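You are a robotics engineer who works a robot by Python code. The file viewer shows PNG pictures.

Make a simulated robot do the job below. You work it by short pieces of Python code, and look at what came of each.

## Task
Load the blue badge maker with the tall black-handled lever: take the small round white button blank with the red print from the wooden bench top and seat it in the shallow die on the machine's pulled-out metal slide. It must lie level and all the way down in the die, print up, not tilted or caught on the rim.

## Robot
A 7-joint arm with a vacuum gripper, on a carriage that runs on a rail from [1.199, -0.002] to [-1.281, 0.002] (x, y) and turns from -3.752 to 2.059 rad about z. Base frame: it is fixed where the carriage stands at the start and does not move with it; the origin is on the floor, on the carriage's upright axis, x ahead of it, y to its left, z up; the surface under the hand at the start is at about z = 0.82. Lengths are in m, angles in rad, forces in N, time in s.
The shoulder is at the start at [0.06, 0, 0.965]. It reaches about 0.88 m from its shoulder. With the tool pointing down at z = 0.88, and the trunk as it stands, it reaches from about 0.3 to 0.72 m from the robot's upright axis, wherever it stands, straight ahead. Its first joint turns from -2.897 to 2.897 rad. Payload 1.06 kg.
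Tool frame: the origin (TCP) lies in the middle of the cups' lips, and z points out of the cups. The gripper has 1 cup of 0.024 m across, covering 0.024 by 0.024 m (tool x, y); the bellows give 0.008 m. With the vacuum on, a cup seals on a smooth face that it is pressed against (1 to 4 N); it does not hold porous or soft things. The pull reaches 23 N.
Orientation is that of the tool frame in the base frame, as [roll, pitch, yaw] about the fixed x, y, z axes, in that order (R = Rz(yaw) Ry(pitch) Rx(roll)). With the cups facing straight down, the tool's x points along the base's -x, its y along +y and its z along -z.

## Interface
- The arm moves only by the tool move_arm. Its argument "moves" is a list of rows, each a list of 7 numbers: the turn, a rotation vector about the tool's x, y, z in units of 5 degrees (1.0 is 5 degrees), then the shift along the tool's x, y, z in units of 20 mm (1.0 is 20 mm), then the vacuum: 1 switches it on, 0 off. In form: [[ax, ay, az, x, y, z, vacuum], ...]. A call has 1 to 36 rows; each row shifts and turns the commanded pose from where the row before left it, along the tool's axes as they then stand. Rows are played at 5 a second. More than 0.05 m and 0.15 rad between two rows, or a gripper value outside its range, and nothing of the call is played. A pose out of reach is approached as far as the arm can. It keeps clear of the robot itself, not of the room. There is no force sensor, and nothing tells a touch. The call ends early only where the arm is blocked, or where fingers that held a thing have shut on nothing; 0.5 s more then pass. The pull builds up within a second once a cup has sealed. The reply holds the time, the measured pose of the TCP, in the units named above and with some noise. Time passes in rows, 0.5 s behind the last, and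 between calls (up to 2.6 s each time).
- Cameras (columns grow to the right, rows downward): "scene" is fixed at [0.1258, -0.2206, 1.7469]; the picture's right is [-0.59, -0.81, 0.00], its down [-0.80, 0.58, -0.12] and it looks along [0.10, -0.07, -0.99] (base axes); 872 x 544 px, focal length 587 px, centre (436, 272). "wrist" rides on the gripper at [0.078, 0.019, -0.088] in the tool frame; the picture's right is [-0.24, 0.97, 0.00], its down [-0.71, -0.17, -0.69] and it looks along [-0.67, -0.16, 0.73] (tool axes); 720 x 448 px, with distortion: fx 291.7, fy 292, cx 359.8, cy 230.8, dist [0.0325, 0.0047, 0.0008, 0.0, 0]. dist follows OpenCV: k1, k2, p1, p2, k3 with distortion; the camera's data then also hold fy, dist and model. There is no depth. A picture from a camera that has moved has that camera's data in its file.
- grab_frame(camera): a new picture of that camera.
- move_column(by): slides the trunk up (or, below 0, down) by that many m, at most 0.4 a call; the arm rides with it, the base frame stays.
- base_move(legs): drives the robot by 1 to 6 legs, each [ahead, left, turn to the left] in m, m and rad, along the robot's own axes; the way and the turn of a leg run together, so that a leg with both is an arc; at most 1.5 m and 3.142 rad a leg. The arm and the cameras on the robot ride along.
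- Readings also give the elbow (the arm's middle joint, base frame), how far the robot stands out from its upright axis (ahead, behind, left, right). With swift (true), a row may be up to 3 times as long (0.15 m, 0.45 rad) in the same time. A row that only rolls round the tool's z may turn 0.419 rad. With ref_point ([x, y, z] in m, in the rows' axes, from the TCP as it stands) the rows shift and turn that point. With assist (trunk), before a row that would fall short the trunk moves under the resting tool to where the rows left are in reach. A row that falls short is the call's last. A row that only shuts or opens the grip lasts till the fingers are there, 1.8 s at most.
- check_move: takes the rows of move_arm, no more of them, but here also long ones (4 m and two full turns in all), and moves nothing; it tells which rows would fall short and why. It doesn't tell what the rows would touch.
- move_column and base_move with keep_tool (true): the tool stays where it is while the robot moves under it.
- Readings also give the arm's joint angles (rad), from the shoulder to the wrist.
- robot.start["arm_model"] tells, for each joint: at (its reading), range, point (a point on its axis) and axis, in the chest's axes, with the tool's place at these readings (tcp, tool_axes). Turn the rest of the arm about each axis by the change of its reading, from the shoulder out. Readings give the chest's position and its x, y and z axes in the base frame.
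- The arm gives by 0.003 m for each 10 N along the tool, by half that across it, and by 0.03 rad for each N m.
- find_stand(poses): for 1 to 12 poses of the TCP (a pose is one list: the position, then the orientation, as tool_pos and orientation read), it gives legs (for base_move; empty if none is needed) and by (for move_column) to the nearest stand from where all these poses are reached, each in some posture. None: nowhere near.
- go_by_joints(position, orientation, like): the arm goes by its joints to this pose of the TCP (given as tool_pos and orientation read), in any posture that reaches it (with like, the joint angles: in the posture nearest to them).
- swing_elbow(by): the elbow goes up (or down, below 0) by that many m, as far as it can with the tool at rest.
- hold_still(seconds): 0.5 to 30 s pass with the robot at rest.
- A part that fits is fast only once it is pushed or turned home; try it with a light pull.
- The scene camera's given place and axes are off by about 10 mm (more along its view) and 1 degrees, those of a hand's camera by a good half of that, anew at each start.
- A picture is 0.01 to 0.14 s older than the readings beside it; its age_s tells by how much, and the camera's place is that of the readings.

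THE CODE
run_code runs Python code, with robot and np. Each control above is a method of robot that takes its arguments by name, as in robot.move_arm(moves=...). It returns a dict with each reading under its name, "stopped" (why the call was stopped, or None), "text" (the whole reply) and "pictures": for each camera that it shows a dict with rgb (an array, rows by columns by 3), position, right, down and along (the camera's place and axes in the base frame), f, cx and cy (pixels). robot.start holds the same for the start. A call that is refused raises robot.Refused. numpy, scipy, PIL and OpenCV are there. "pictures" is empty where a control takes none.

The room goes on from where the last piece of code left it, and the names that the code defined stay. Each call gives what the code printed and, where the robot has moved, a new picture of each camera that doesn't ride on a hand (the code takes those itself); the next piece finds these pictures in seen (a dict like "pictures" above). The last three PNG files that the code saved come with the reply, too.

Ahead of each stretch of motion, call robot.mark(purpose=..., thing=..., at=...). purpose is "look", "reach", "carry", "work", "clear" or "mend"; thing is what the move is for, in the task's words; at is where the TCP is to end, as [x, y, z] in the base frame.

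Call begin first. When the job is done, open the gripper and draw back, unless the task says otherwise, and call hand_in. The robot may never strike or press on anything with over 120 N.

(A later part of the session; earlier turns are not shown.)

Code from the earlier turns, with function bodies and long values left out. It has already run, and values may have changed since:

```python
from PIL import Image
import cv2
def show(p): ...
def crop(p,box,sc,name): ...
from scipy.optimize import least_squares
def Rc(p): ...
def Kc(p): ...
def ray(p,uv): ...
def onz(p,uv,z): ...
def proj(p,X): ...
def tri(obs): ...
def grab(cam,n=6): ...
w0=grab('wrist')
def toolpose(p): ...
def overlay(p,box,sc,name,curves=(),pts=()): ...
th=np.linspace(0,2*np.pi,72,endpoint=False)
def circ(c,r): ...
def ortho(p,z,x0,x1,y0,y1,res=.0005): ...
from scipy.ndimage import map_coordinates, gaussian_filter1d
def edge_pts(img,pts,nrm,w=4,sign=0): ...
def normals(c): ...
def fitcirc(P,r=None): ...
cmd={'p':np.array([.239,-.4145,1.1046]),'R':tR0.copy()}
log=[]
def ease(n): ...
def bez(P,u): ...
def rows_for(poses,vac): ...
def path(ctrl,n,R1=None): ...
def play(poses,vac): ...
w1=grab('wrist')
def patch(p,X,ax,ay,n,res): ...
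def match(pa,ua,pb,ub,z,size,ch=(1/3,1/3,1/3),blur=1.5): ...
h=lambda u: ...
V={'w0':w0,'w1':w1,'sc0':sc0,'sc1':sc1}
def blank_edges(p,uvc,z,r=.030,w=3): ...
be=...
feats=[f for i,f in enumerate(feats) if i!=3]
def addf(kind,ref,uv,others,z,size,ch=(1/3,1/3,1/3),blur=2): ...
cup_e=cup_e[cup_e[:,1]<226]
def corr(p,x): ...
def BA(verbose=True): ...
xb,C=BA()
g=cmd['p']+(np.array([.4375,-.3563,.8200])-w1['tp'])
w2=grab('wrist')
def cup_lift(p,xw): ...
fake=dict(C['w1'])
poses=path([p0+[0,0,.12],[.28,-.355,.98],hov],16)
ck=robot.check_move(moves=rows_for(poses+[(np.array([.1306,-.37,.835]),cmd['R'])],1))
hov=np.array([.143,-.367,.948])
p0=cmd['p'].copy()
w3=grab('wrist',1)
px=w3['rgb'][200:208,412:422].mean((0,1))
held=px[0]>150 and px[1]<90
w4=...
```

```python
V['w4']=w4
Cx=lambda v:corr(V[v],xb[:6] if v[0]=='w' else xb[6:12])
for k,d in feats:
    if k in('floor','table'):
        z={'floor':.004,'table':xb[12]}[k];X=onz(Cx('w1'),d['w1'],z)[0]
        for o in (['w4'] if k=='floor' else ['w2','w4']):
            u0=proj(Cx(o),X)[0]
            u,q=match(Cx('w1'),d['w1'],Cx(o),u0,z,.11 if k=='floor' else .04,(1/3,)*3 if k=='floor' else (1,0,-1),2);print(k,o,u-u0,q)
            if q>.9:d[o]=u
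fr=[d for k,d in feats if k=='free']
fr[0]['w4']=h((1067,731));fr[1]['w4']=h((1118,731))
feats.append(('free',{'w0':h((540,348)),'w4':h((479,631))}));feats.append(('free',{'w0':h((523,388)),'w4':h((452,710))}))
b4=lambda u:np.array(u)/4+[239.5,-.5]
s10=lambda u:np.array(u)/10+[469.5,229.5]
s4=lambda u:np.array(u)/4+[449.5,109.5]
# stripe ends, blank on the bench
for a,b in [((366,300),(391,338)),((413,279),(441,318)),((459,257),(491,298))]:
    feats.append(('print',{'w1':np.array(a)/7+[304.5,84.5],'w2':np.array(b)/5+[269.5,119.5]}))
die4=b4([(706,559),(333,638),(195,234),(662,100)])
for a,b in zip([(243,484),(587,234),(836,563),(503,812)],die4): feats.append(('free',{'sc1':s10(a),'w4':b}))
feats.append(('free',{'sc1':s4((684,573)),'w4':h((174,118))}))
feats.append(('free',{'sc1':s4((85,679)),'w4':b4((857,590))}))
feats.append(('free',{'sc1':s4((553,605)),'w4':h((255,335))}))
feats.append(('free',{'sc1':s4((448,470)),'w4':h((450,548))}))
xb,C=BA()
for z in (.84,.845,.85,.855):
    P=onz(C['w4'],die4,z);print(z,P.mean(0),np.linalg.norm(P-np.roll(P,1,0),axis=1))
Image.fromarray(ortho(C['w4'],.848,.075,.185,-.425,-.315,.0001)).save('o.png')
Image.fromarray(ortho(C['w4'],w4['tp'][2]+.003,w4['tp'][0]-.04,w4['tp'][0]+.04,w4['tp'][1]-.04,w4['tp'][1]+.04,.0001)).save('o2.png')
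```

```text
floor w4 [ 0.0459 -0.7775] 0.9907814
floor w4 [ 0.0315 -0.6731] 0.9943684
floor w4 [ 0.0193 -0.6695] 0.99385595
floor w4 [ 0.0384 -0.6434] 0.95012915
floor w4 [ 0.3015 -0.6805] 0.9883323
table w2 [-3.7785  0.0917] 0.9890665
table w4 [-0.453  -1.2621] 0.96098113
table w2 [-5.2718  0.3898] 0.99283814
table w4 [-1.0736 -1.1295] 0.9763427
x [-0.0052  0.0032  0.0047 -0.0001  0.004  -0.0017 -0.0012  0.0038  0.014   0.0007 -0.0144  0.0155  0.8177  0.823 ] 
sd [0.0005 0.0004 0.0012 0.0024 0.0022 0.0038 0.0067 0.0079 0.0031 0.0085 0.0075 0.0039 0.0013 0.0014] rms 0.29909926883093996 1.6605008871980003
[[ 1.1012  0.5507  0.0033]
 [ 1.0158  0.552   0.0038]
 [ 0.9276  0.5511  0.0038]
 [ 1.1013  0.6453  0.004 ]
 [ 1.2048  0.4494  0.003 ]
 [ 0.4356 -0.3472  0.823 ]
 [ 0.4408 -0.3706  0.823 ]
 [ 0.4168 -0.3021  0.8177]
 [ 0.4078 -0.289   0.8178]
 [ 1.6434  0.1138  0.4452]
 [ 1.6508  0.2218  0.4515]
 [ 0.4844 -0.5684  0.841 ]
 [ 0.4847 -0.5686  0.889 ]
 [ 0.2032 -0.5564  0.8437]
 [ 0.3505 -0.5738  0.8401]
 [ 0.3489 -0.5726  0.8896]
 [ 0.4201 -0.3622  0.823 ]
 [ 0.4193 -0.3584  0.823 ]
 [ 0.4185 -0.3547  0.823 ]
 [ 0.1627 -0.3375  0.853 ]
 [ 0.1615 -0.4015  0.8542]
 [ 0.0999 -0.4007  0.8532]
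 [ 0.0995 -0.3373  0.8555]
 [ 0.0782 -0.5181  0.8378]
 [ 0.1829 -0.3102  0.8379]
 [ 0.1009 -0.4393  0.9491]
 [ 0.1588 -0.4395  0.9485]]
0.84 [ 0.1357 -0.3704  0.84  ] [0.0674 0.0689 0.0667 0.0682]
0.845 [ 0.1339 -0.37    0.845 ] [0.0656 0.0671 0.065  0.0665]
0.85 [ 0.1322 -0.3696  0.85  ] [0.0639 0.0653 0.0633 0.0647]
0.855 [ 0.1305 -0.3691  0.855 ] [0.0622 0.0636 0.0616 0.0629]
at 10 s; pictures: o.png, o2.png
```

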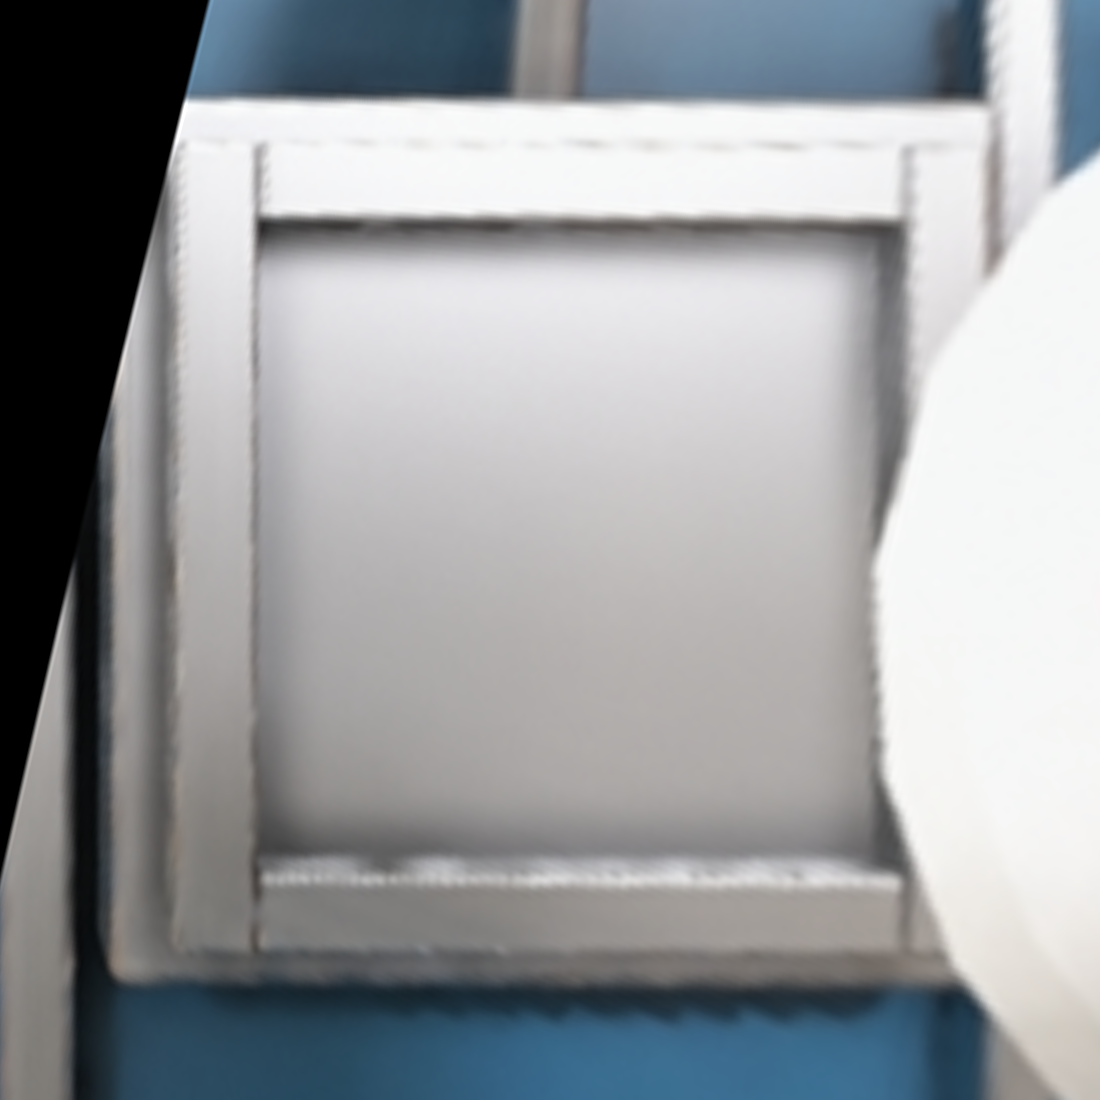

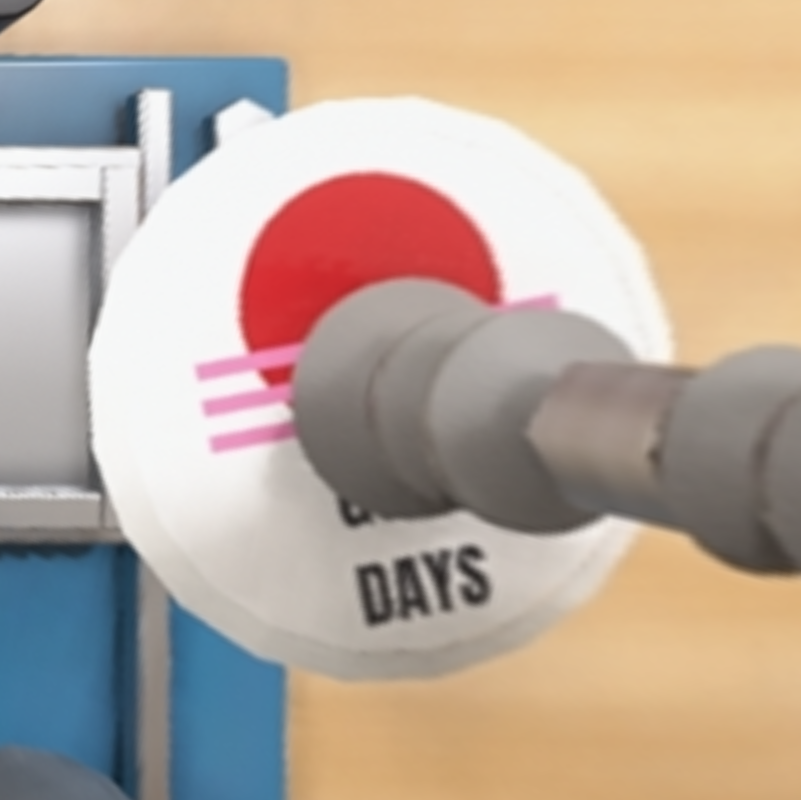

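```python
def enh(p,box,sc,name,lo,hi):
    a=p['rgbf'][box[1]:box[3],box[0]:box[2]].astype(np.float32)
    a=cv2.resize(a,None,fx=sc,fy=sc,interpolation=cv2.INTER_CUBIC)
    Image.fromarray(np.clip((a-lo)/(hi-lo)*255,0,255).astype(np.uint8)).save(name)
enh(w4,(285,135,465,280),7,'a.png',150,255)
enh(w2,(285,135,465,280),7,'b.png',60,255)
for c_,r_ in log: print(c_,np.array(r_['tool_pos'])-c_)
for w in (w1,w2,w3,w4): print(w['tp'])
```

```text
[ 0.431 -0.359  0.885] [0.0007 0.0009 0.0007]
[ 0.4381 -0.3572  0.8199] [-0.0013 -0.0011  0.0017]
[ 0.4341 -0.3572  0.8549] [-0.0007 -0.0009  0.0006]
[ 0.143 -0.367  0.948] [-0.0011 -0.0001  0.0006]
[ 0.4304 -0.3581  0.8851]
[ 0.4378 -0.3578  0.8208]
[ 0.433  -0.3568  0.8548]
[ 0.1416 -0.3662  0.948 ]
at 10 s; pictures: a.png, b.png
```

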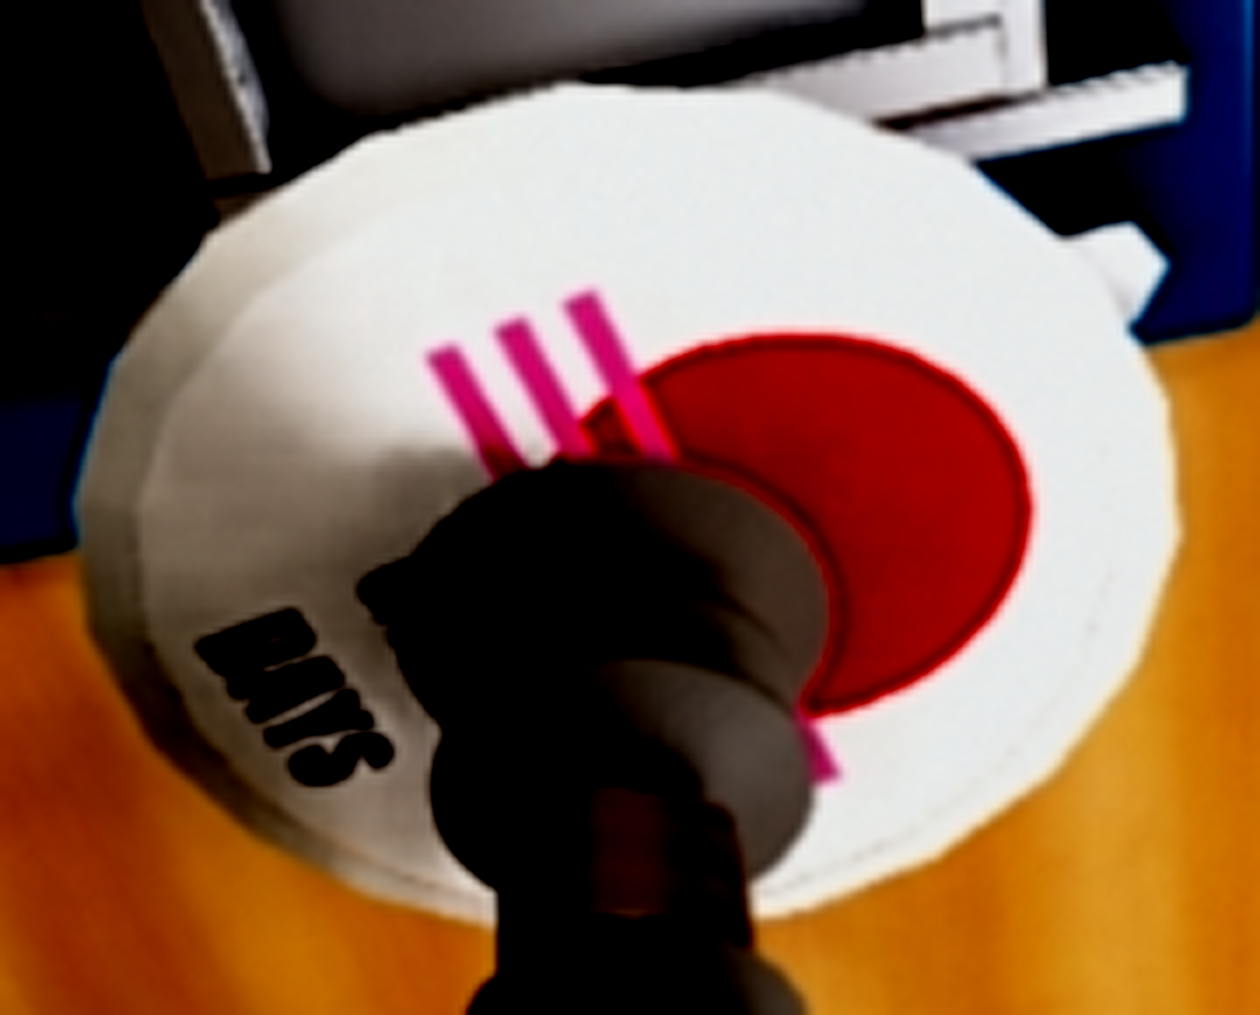

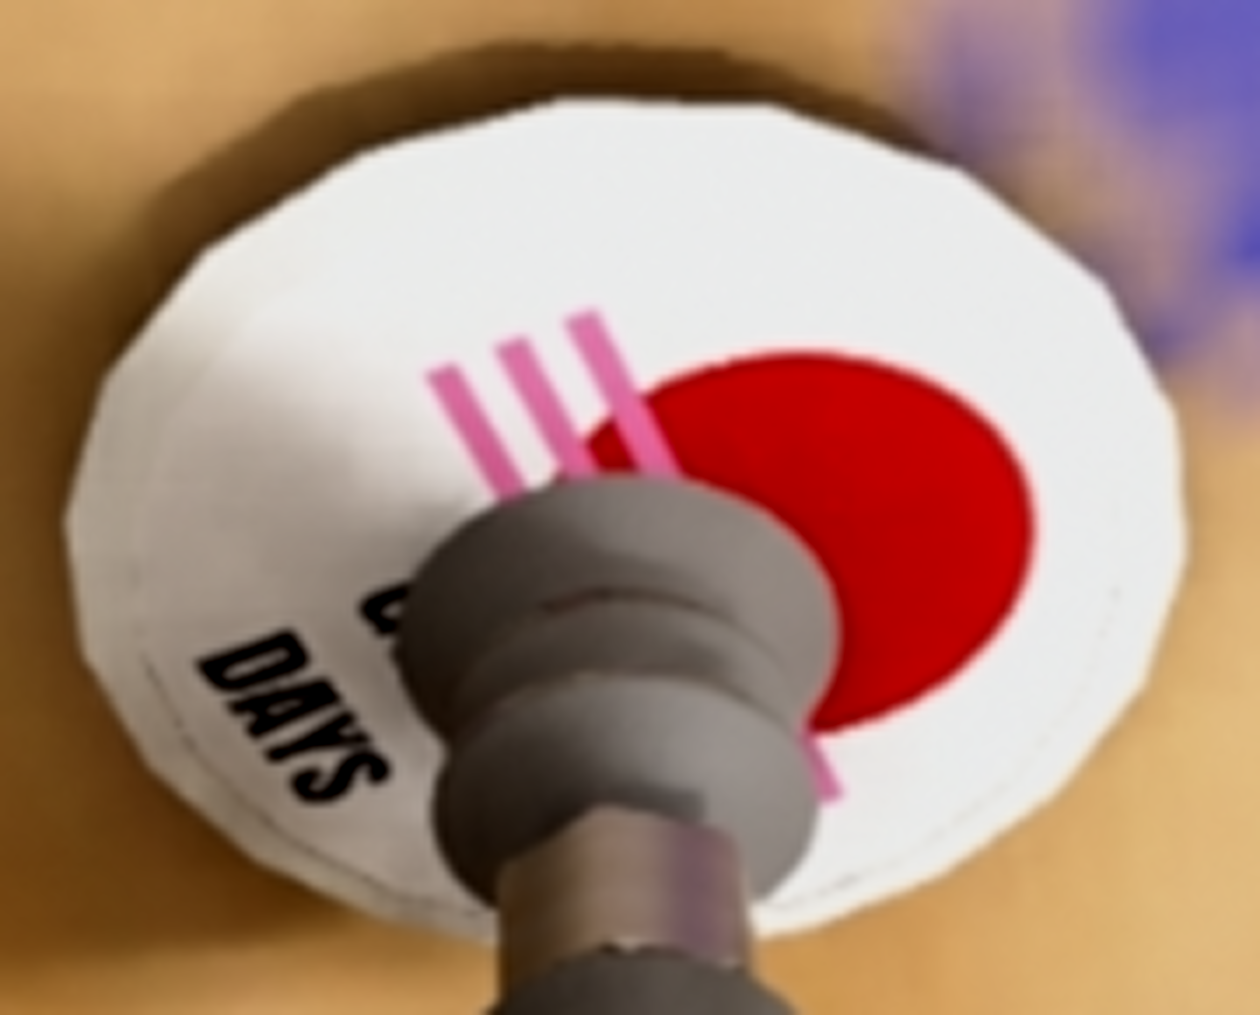

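```python
e7=lambda u:np.array(u,float)/7+[284.5,134.5]
inn4=e7([(143,500),(160,420),(200,360),(250,305),(330,245),(142,580),(160,660),(205,745),(300,830),(400,875),(780,890),(870,855),(980,790),(1050,710),(1095,630),(1108,570)])
near4=e7([(76,505),(112,365),(207,236),(365,140),(563,85),(775,92),(958,154),(1168,400),(1182,535)])
far4=e7([(1138,668),(1055,775),(935,858),(785,915),(92,635),(153,745),(255,835),(385,898)])
near2=e7([(66,522),(103,383),(205,252),(362,155),(560,97),(775,103),(962,168),(1103,280),(1176,415),(1187,555)])
far2=e7([(1143,688),(1058,795),(938,877),(790,932),(84,655),(148,767),(250,855),(385,918)])
inn2=e7([(148,660),(180,725),(250,812),(320,862),(400,897),(470,915),(790,905),(870,875),(950,830),(1010,785),(1085,685),(1115,595),(133,540)])
def fitblank(p,inn,near,far,dz):
    q=corr(p,xb[:6]);tp=p['tp'];zt=tp[2]+dz
    def res(x):
        f=lambda uv,z,r:np.linalg.norm(onz(q,uv,z)[:,:2]-tp[:2]-x[:2],axis=1)-r
        return np.r_[f(inn,zt,x[2]),f(near,zt-x[4],x[3]),f(far,zt-x[5],x[3])]*1000
    f=least_squares(res,[0,0,.027,.03,.004,.002],x_scale=.001);print('cx,cy,r_top,R,d_near,d_far',f.x*1000,np.std(f.fun));return f.x
print(cup_lift(w2,xb[:6]),cup_lift(w4,xb[:6]))
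for dz in (.0035,.0045): fitblank(w2,inn2,near2,far2,dz)
for dz in (.002,.003): fitblank(w4,inn4,near4,far4,dz)
print(xb[14:14+24].reshape(-1,6)*1000)
print('cup',fitcirc(onz(Cx('w0'),cup_e,w0['tp'][2]+.0003)-w0['tp']))
for z in (.853,.854,.855):
    P=onz(Cx('w4'),die4,z);print(z,P.mean(0),P.mean(0)-w4['tp'],np.linalg.norm(P-np.roll(P,1,0),axis=1))
```

```text
(np.float64(32.5032501517464), np.float64(0.004500000000000003)) (np.float64(33.33236253974167), np.float64(0.0030000000000000027))
cx,cy,r_top,R,d_near,d_far [-0.6018  0.8327 26.4131 30.1888  1.2497  1.0694] 0.1077077015987194
cx,cy,r_top,R,d_near,d_far [-1.4855  0.9743 26.0939 29.824   1.2346  1.0564] 0.10640612201629053
cx,cy,r_top,R,d_near,d_far [-0.7818  0.91   26.4564 29.9879  0.9366  0.8561] 0.1544116220676079
cx,cy,r_top,R,d_near,d_far [-1.6442  1.0477 26.1429 29.6326  0.9255  0.846 ] 0.15258195187431353
[[-0.3342 -0.187  -0.0204  0.4476  0.1791 -0.0651]
 [-0.2495 -0.0926  0.283   0.2962  0.2002 -0.3314]
 [ 0.4088  0.0758 -0.2003 -0.004   0.1848 -0.0444]
 [ 0.1557  0.2429 -0.0059 -0.9526 -0.6037  0.4454]]
cup (array([0.0004, 0.0002, 0.0121]), np.float64(5.2687892010655457e-05))
0.853 [ 0.1307 -0.3693  0.853 ] [-0.0109 -0.0031 -0.095 ] [0.0628 0.0642 0.0622 0.0636]
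0.854 [ 0.1304 -0.3692  0.854 ] [-0.0113 -0.003  -0.094 ] [0.0624 0.0638 0.0618 0.0632]
0.855 [ 0.13   -0.3691  0.855 ] [-0.0116 -0.0029 -0.093 ] [0.0621 0.0635 0.0615 0.0629]
at 10 s; pictures: none, as the robot has not moved
```

```python
def red_edges(p,z):
    c=np.array([.4356,-.3475,z]);r=.0135
    for it in range(3):
        cc=proj(p,circ(c,r));e,st=edge_pts(p['rgbf'][...,1],cc,normals(cc),4,1)
        m=(th>.35)&(th<3.2);x,sd=fitcirc(onz(p,e[m],z));c[:2]=x[:2];r=x[2]
    return x,sd
for z in (.822,.823,.824,.825,.826):
    a,b=Cx('w1'),Cx('w2')
    out=[]
    for X,size in [([.4415,-.3765,z],.012),([.4335,-.336,z],.014),([.4195,-.358,z],.011)]:
        ua=proj(a,X)[0];u,q=match(a,ua,b,proj(b,X)[0],z,size,(0,1,0),3);out.append((np.array(X),onz(b,u,z)[0],q))
    print(z,[((o[1]-o[0])[:2]*1000,round(float(o[2]),2)) for o in out],red_edges(a,z)[0],red_edges(b,z)[0])
    cc=proj(b,circ([.4375,-.3567,z-.001],.030));e,st=edge_pts(b['rgbf'][...,2],cc,normals(cc),5,-1);m=np.abs(np.angle(np.exp(1j*(th+.2))))>.45
    print('   outline',fitcirc(onz(a,be['w1'],z-.001)),fitcirc(onz(b,e[m],z-.001)))
```

```text
0.822 [(array([-0.0414, -0.7788]), 0.98), (array([ 0.2018, -0.7595]), 1.0), (array([ 0.0409, -0.7681]), 0.99)] [ 0.4372 -0.3475  0.0136] [ 0.4372 -0.3483  0.0136]
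   outline (array([ 0.4391, -0.3565,  0.0308]), np.float64(0.00011385349393394754)) (array([ 0.4391, -0.3573,  0.0307]), np.float64(0.00011151742615726544))
0.823 [(array([-0.39  , -0.6041]), 0.97), (array([-0.2966, -0.8611]), 1.0), (array([-0.2972, -0.7201]), 0.99)] [ 0.4367 -0.3474  0.0135] [ 0.4363 -0.3482  0.0135]
   outline (array([ 0.4386, -0.3564,  0.0306]), np.float64(0.00011309626219631753)) (array([ 0.4383, -0.3571,  0.0304]), np.float64(0.0001237044687514907))
0.824 [(array([-0.838 , -0.4288]), 0.98), (array([-0.5636, -0.9018]), 1.0), (array([-0.6166, -0.6372]), 0.99)] [ 0.4362 -0.3474  0.0134] [ 0.4355 -0.3482  0.0133]
   outline (array([ 0.438 , -0.3564,  0.0303]), np.float64(0.00011233903072322279)) (array([ 0.4374, -0.357 ,  0.03  ]), np.float64(0.00011487242835614918))
0.825 [(array([-1.2986, -0.2563]), 0.98), (array([-0.848 , -0.9845]), 1.0), (array([-0.7271, -0.5503]), 0.99)] [ 0.4356 -0.3474  0.0133] [ 0.4346 -0.3482  0.0131]
   outline (array([ 0.4375, -0.3563,  0.0301]), np.float64(0.00011158180630168552)) (array([ 0.4365, -0.3569,  0.0297]), np.float64(0.00011224826969090562))
0.826 [(array([-1.6918, -0.0935]), 0.97), (array([-1.3374, -1.0562]), 1.0), (array([-0.946 , -0.4657]), 0.99)] [ 0.4351 -0.3474  0.0132] [ 0.4337 -0.3481  0.013 ]
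   outline (array([ 0.4369, -0.3562,  0.0299]), np.float64(0.00011082459164222903)) (array([ 0.4357, -0.3567,  0.0293]), np.float64(0.00011157389229517064))
at 10 s; pictures: none, as the robot has not moved
```

```python
from scipy.ndimage import gaussian_filter
def scalefit(pa,pb,z,c,rad=.025,lin=2.2):
    # pa sharp near view, pb far view; returns scale of pb's ortho relative to pa's
    res=.0002;n=401
    A=(np.clip(patch(pa,np.array([*c,z]),*np.eye(3)[:2],n,res),1,255)/255)**lin
    uvc=proj(pb,[*c,z])[0];U,Vv=np.meshgrid(np.arange(int(uvc[0])-90,int(uvc[0])+90),np.arange(int(uvc[1])-90,int(uvc[1])+90))
    uv=np.c_[U.ravel(),Vv.ravel()];P=onz(pb,uv,z)[:,:2]-c;m=np.linalg.norm(P,axis=1)<rad;P=P[m];B=pb['rgbf'][uv[m,1],uv[m,0]]/255
    def f(x):
        R=np.array([[np.cos(x[3]),-np.sin(x[3])],[np.sin(x[3]),np.cos(x[3])]]);Q=((P-x[:2]/1000)@R)/x[2]/res+(n-1)/2;o=[]
        for k in range(3):
            a=map_coordinates(gaussian_filter(A[...,k],abs(x[4])),[Q[:,1],Q[:,0]],order=1)**(1/lin);M=np.c_[a,a*a,np.ones(len(a))]
            o.append(M@np.linalg.lstsq(M,B[:,k],rcond=None)[0]-B[:,k])
        return np.concatenate(o)
    r=least_squares(f,[0,0,1,0,4],diff_step=1e-3);return r.x,np.std(r.fun)
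for v in ('w0','sc0'):
    for lin in (1,2.2): print(v,lin,scalefit(C['w1'],C[v],.823,np.array([.4383,-.3566]),lin=lin))
print(fitcirc(onz(C['w1'],be['w1'],.822)),fitcirc(onz(C['w0'],be['w0'],.822)))
```

```text
w0 1 (array([ 0.2369,  0.0963,  0.9927, -0.0095,  5.3865]), np.float64(0.021266005358779975))
w0 2.2 (array([ 0.2002,  0.134 ,  0.9973, -0.0076,  5.3353]), np.float64(0.01973152019104426))
sc0 1 (array([-0.0668, -0.0505,  0.992 , -0.0066,  3.3904]), np.float64(0.031660139804253015))
sc0 2.2 (array([-0.0864, -0.0391,  0.9945, -0.006 ,  3.2863]), np.float64(0.030121535985915226))
(array([ 0.4384, -0.3567,  0.0305]), np.float64(0.000112420284640992)) (array([ 0.4386, -0.3565,  0.0304]), np.float64(0.00016941430992018953))
at 10 s; pictures: none, as the robot has not moved
```

```python
g=np.array([.1322,-.3709,.866])
robot.mark(purpose='carry',thing='white button blank into the die on the slide',at=[.1322,-.3709,.849])
r=play(path([g+[.001,0,.04],g+[0,0,.012],g],9),1)
w5=grab('wrist');w5['tp'],w5['tR']=toolpose(w5);print(w5['tp'],w5['tR'],cup_lift(w5,xb[:6]))
V['w5']=w5
crop(w5,(0,0,720,448),2,'w5.png');crop(w5,(240,70,500,300),5,'a.png')
Image.fromarray(ortho(Cx('w5'),.854,.075,.185,-.425,-.315,.0001)).save('o.png')
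```

```text
time_s: 11.8
tool_pos: [0.1311, -0.3718, 0.8654]
orientation: [3.141, 0.001, 3.141]
joint angles: [1.192, 0.213, -0.206, 2.14, 0.059, 0.794, -1.435]
elbow: [0.0931, -0.1014, 1.2806]
joints allow a turn about the tool's z of: [5.236, -1.745]
trunk travel left (down, up): [-0.372, 0.218]
robot x, y, heading: [0.0007, -0.0001, -0.005]
stands out: [1.409, 1.491, 0.218, 0.421]
chest position: [0.0004, -0.0009, 0.9648]
chest axes: [[1.0, 0.0, 0.0], [0.0, 1.0, 0.0], [0.0, 0.0, 1.0]] 
stopped None cmd [ 0.1322 -0.3709  0.866 ]
[ 0.1313 -0.3716  0.865 ] [[-1.     -0.0014 -0.001 ]
 [-0.0014  1.      0.0002]
 [ 0.001   0.0002 -1.    ]] (np.float64(32.481930160724126), np.float64(0.0025000000000000022))
at 12 s; pictures: scene, w5.png, a.png, o.png
```

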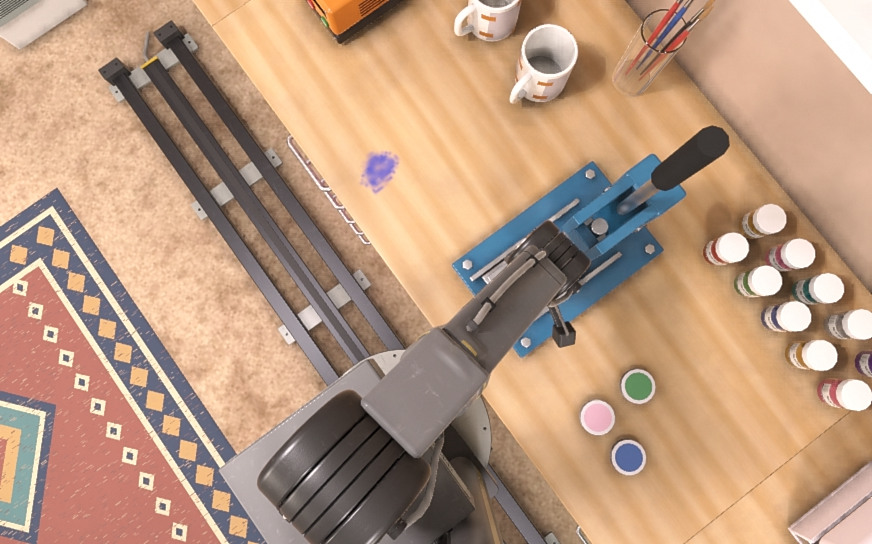

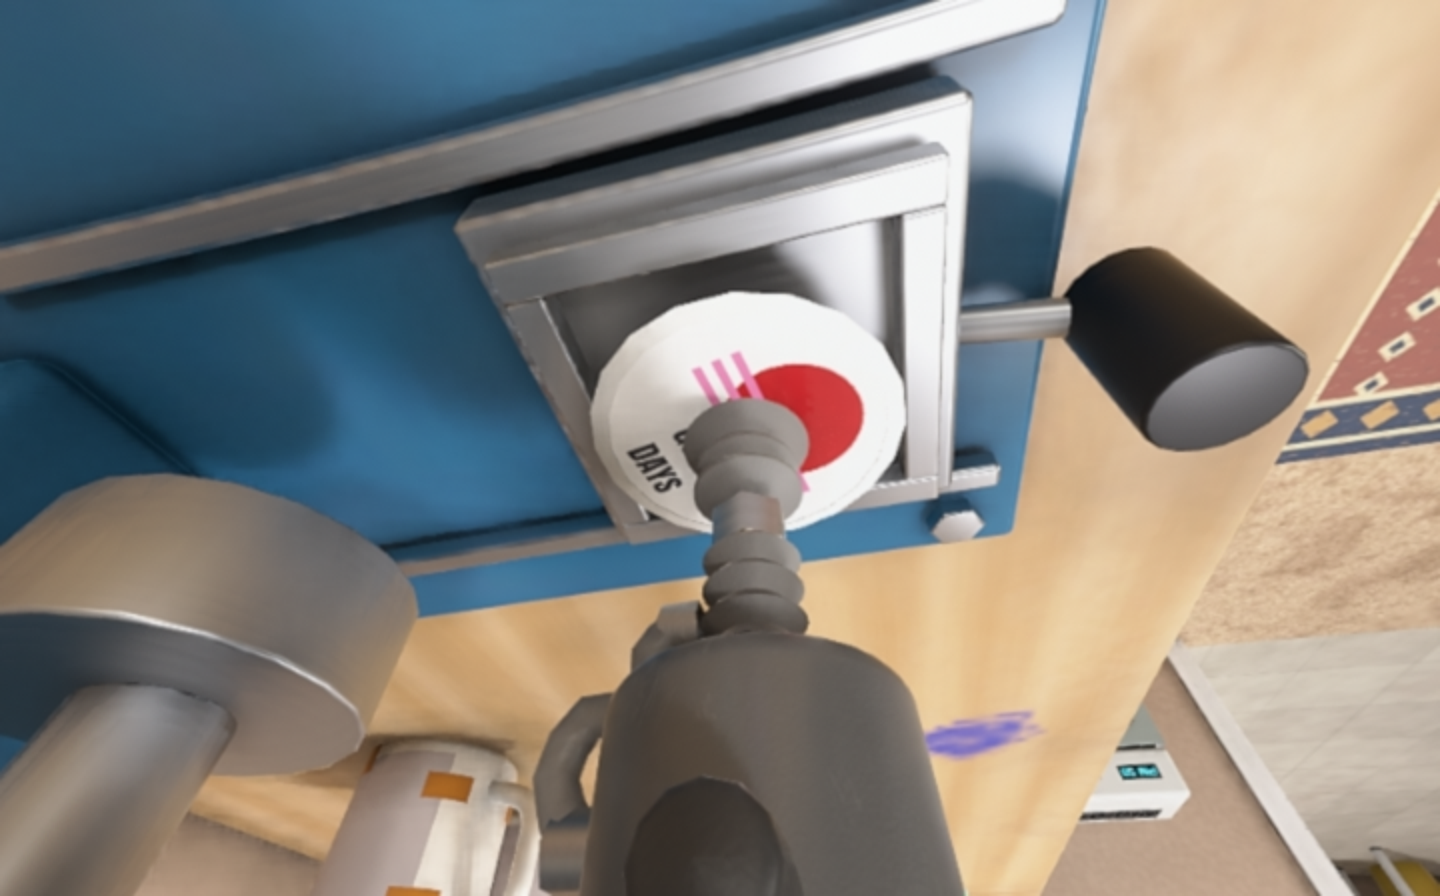

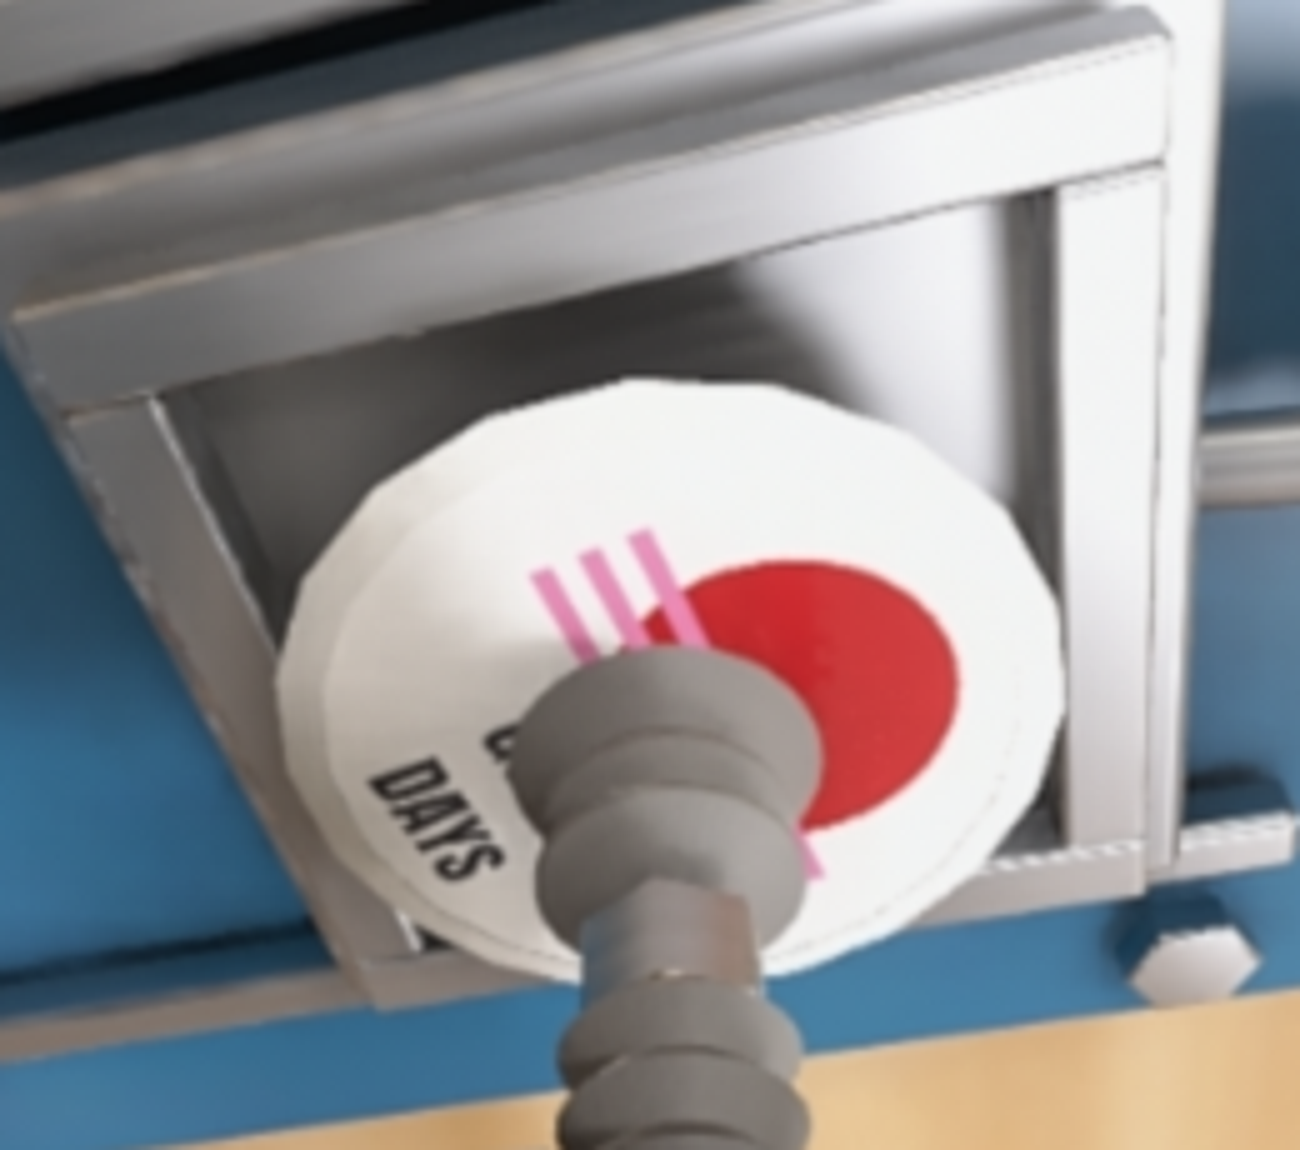

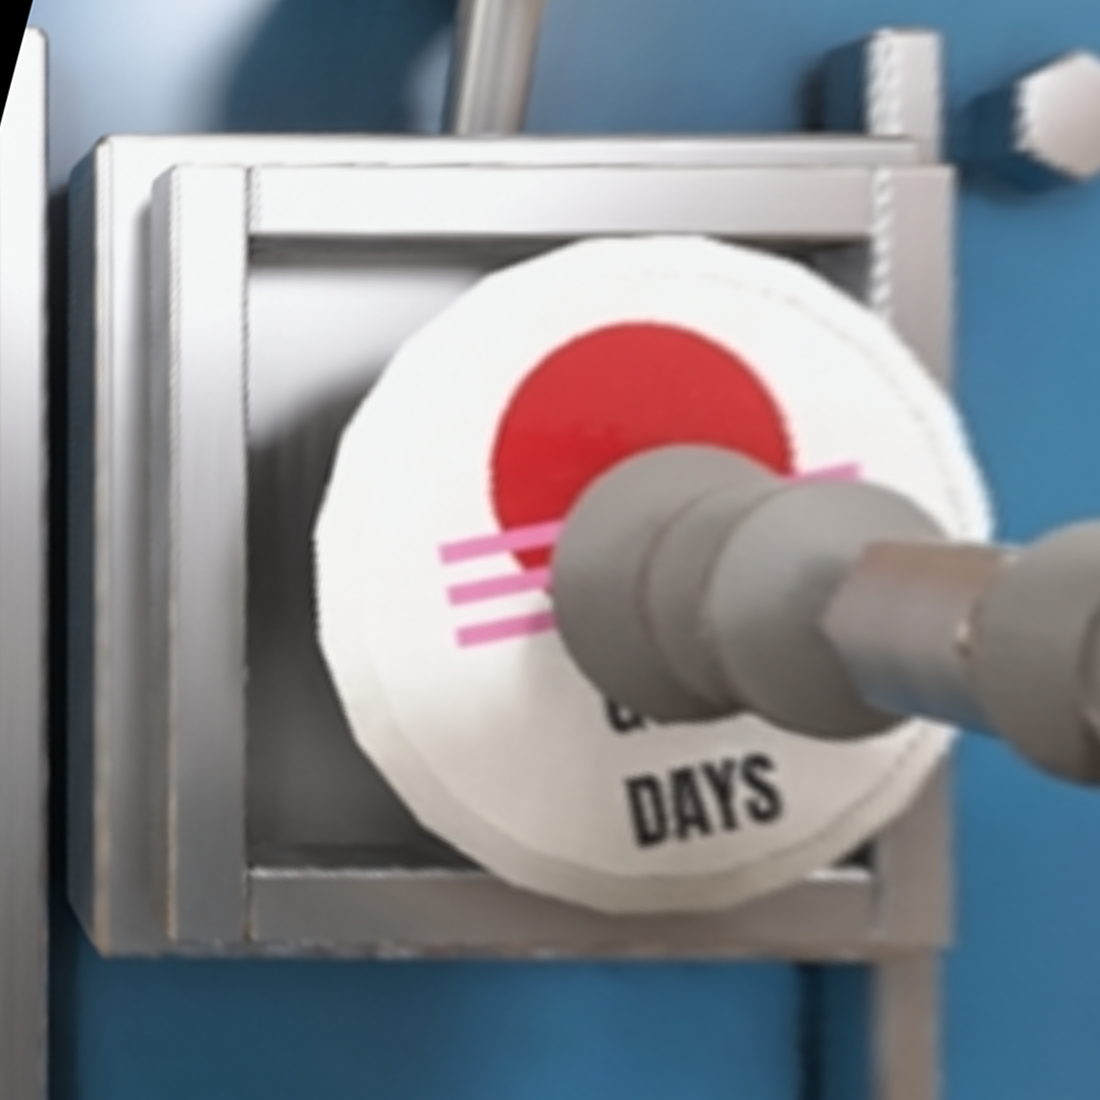

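```python
q=Cx('w5');cp=q['position'];print(cp,Cx('w4')['position'])
def blank_app(q,z,c0,r0):
    c=np.array([*c0,z]);r=r0
    for it in range(3):
        cc=proj(q,circ(c,r));e,st=edge_pts(q['rgbf'][...,0],cc,normals(cc),2.5,-1)
        m=(np.abs(np.angle(np.exp(1j*(th+.2))))>.45)&(st>8);x,sd=fitcirc(onz(q,e[m],z));c[:2]=x[:2];r=x[2]
    return x,sd
x,sd=blank_app(q,.854,(.1404,-.3725),.034);print(x,sd)
die_c=np.array([.1312,-.3704])
for R in (.0300,.0303,.0306):
    k=R/x[2];b=cp+(np.array([*x[:2],.854])-cp)*k
    for zr in (.853,.854,.855):
        d=cp+(np.array([*die_c,.854])-cp)*(cp[2]-zr)/(cp[2]-.854)
        print(R,zr,'blank',b,'die-blank mm',(d-b)*1000)
# rim size seen by each view
def prof(p,z,x0,x1):
    o=ortho(p,z,x0,x1,-.425,-.315,.0001).astype(float).mean((1,2));return o
import matplotlib;matplotlib.use('Agg');import matplotlib.pyplot as plt
plt.figure(figsize=(14,6))
for v,p in (('w4',Cx('w4')),('w5',q),('sc',C['sc1'])): plt.plot(prof(p,.854,.103,.116),label=v)
plt.legend();plt.xticks(range(0,1100,50));plt.grid();plt.savefig('p.png')
```

```text
[ 0.0578 -0.359   0.9514] [ 0.0681 -0.3536  1.0344]
[ 0.1404 -0.3724  0.0339] 0.00022540225141777409
0.03 0.853 blank [ 0.1309 -0.3708  0.8653] die-blank mm [  1.0618   0.3146 -12.2556]
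0.03 0.854 blank [ 0.1309 -0.3708  0.8653] die-blank mm [  0.3082   0.4314 -11.2556]
0.03 0.855 blank [ 0.1309 -0.3708  0.8653] die-blank mm [ -0.4455   0.5481 -10.2556]
0.0303 0.853 blank [ 0.1316 -0.3709  0.8644] die-blank mm [  0.3307   0.4326 -11.394 ]
0.0303 0.854 blank [ 0.1316 -0.3709  0.8644] die-blank mm [ -0.4229   0.5494 -10.394 ]
0.0303 0.855 blank [ 0.1316 -0.3709  0.8644] die-blank mm [-1.1766  0.6661 -9.394 ]
0.0306 0.853 blank [ 0.1324 -0.3711  0.8635] die-blank mm [ -0.4004   0.5507 -10.5324]
0.0306 0.854 blank [ 0.1324 -0.3711  0.8635] die-blank mm [-1.154   0.6674 -9.5324]
0.0306 0.855 blank [ 0.1324 -0.3711  0.8635] die-blank mm [-1.9077  0.7842 -8.5324]
Traceback (most recent call last):
  File "code21", line 18, in <module>
    import matplotlib;matplotlib.use('Agg');import matplotlib.pyplot as plt
    ^^^^^^^^^^^^^^^^^
ModuleNotFoundError: No module named 'matplotlib'
at 12 s; pictures: none, as the robot has not moved
```

```python
g=cmd['p']+[-.0002,.0005,-.015]
robot.mark(purpose='carry',thing='white button blank into the die on the slide',at=[float(v) for v in g])
r=play(path([g+[0,0,.012],g+[0,0,.005],g],6),1)
w6=grab('wrist');w6['tp'],w6['tR']=toolpose(w6);print(w6['tp'],w6['tR'],cup_lift(w6,xb[:6]))
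V['w6']=w6
crop(w6,(240,90,500,320),5,'a.png')
Image.fromarray(ortho(Cx('w6'),.854,.075,.185,-.425,-.315,.0001)).save('o.png')
print(blank_app(Cx('w6'),.854,(.130,-.370),.030))
```

```text
time_s: 13.2
tool_pos: [0.1314, -0.3712, 0.8538]
orientation: [-3.14, 0.001, 3.141]
joint angles: [1.251, 0.236, -0.141, 2.152, 0.047, 0.757, -1.422]
elbow: [0.0874, -0.1106, 1.2829]
joints allow a turn about the tool's z of: [5.236, -1.745]
trunk travel left (down, up): [-0.372, 0.218]
robot x, y, heading: [0.0007, -0.0001, -0.005]
stands out: [1.409, 1.491, 0.219, 0.421]
chest position: [0.0003, -0.0006, 0.9646]
chest axes: [[1.0, 0.0, 0.0001], [0.0, 1.0, -0.0004], [-0.0001, 0.0004, 1.0]] 
stopped None cmd [ 0.132  -0.3704  0.851 ]
[ 0.1311 -0.3695  0.8525] [[-1.     -0.0001 -0.0002]
 [-0.0001  1.     -0.0006]
 [ 0.0002 -0.0006 -1.    ]] (np.float64(31.462035390809543), np.float64(0.002700000000000002))
(array([ 0.1296, -0.3686,  0.0296]), np.float64(0.00011918805678208413))
at 13 s; pictures: scene, a.png, o.png
```

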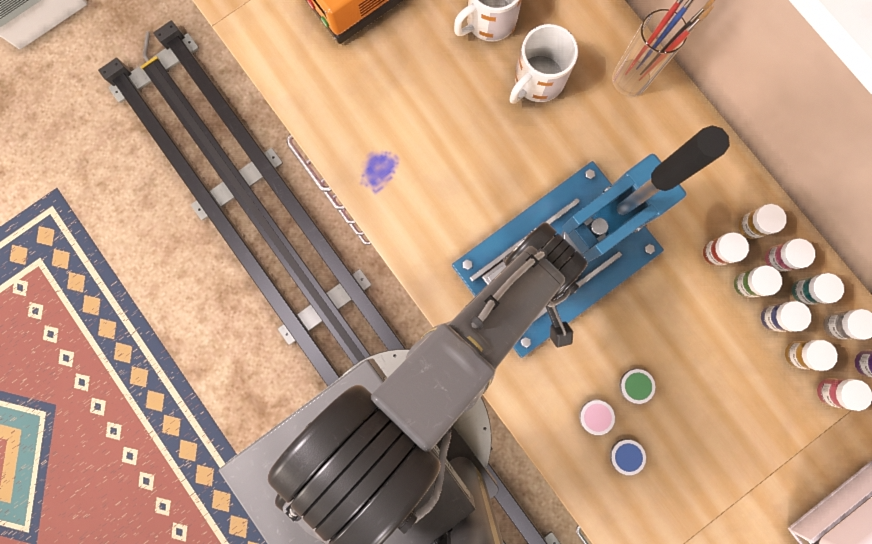

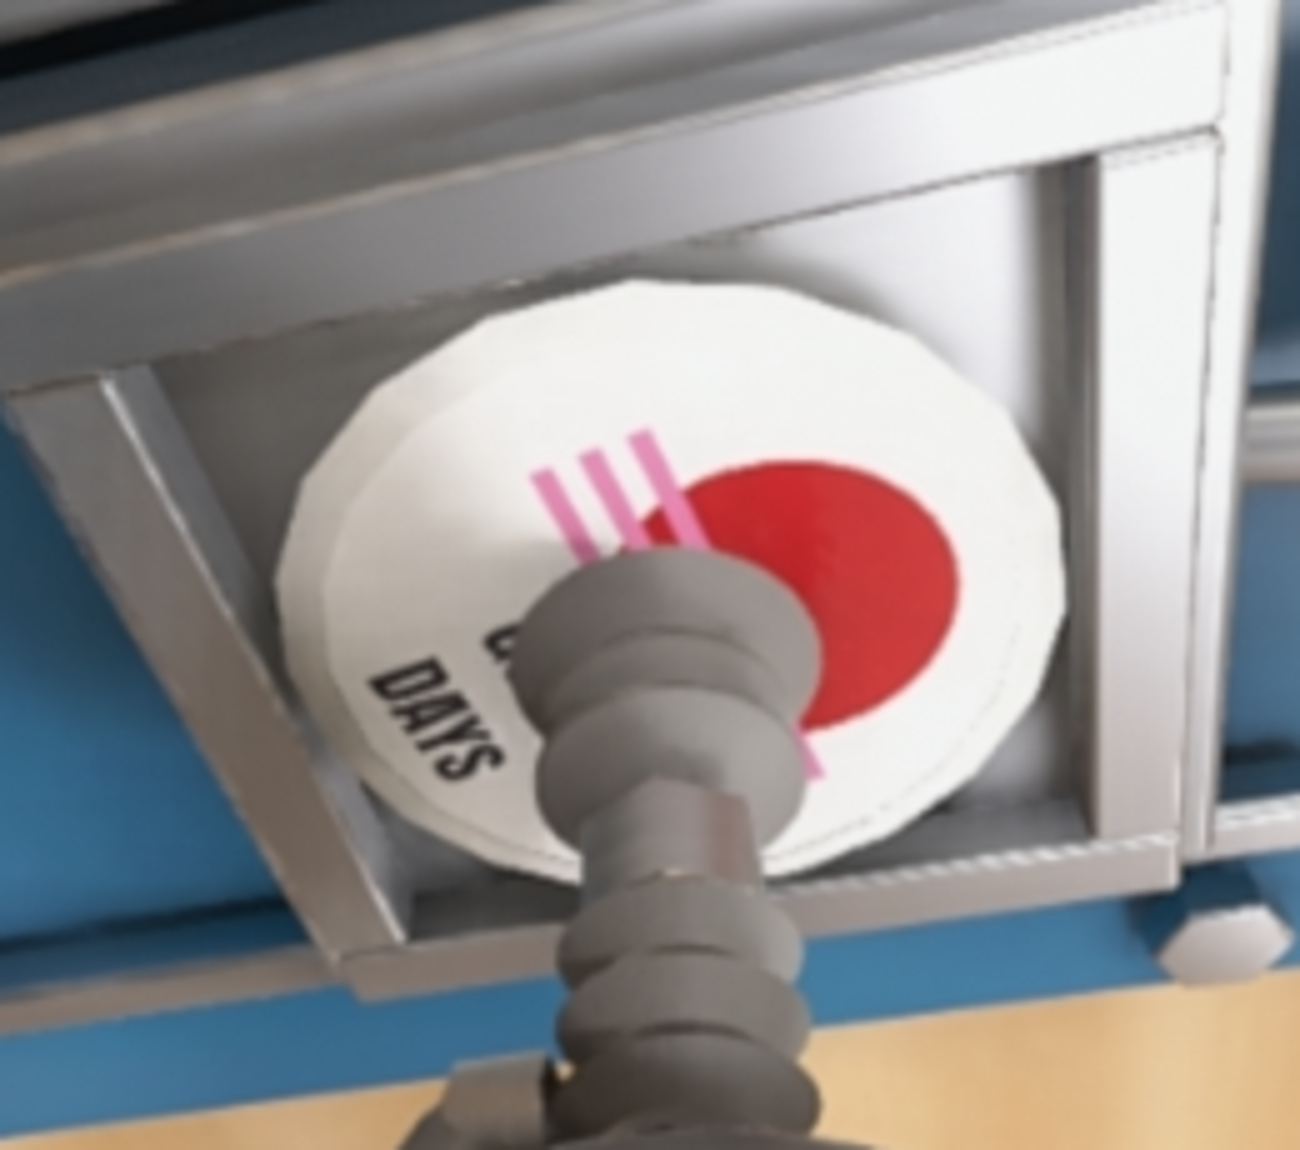

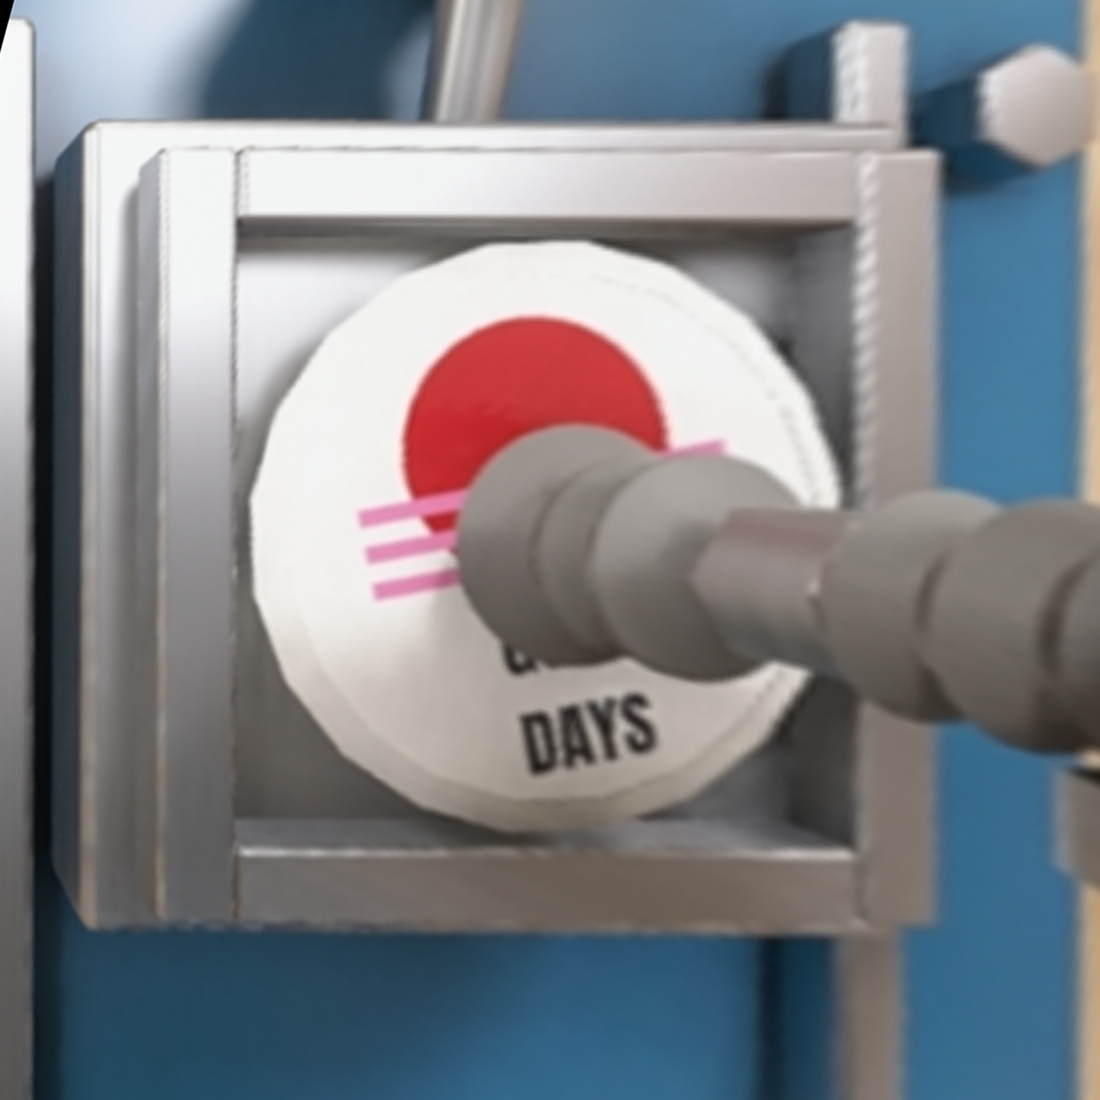

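```python
p0=cmd['p'].copy();g=np.array([.135,-.348,.99])
robot.mark(purpose='clear',thing='white button blank seated in the die',at=[float(v) for v in g])
poses=[(p0,cmd['R'])]*3+path([p0+[0,0,.02],p0+[0,0,.08],g],11)
r=play(poses,0)
w7=grab('wrist');w7['tp'],w7['tR']=toolpose(w7);V['w7']=w7;print(w7['tp'])
crop(w7,(0,0,720,448),2,'w7.png')
Image.fromarray(ortho(Cx('w7'),.854,.075,.185,-.425,-.315,.0001)).save('o.png')
print(blank_app(Cx('w7'),.854,(.130,-.369),.030))
```

```text
time_s: 16.9
tool_pos: [0.1351, -0.3483, 0.9908]
orientation: [-3.14, 0.001, 3.141]
joint angles: [1.204, -0.04, -0.152, 2.032, -0.007, 1.148, -1.354]
elbow: [0.063, -0.0256, 1.2951]
joints allow a turn about the tool's z of: [4.363, -1.571]
trunk travel left (down, up): [-0.372, 0.218]
robot x, y, heading: [0.0007, -0.0001, -0.005]
stands out: [1.409, 1.491, 0.218, 0.395]
chest position: [0.0004, -0.0009, 0.9644]
chest axes: [[1.0, 0.0, 0.0], [0.0, 1.0, 0.0], [0.0, 0.0, 1.0]] 
stopped None cmd [ 0.135 -0.348  0.99 ]
[ 0.1357 -0.3489  0.9891]
(array([ 0.1326, -0.3705,  0.03  ]), np.float64(0.00011443053212680765))
at 17 s; pictures: scene, w7.png, o.png
```

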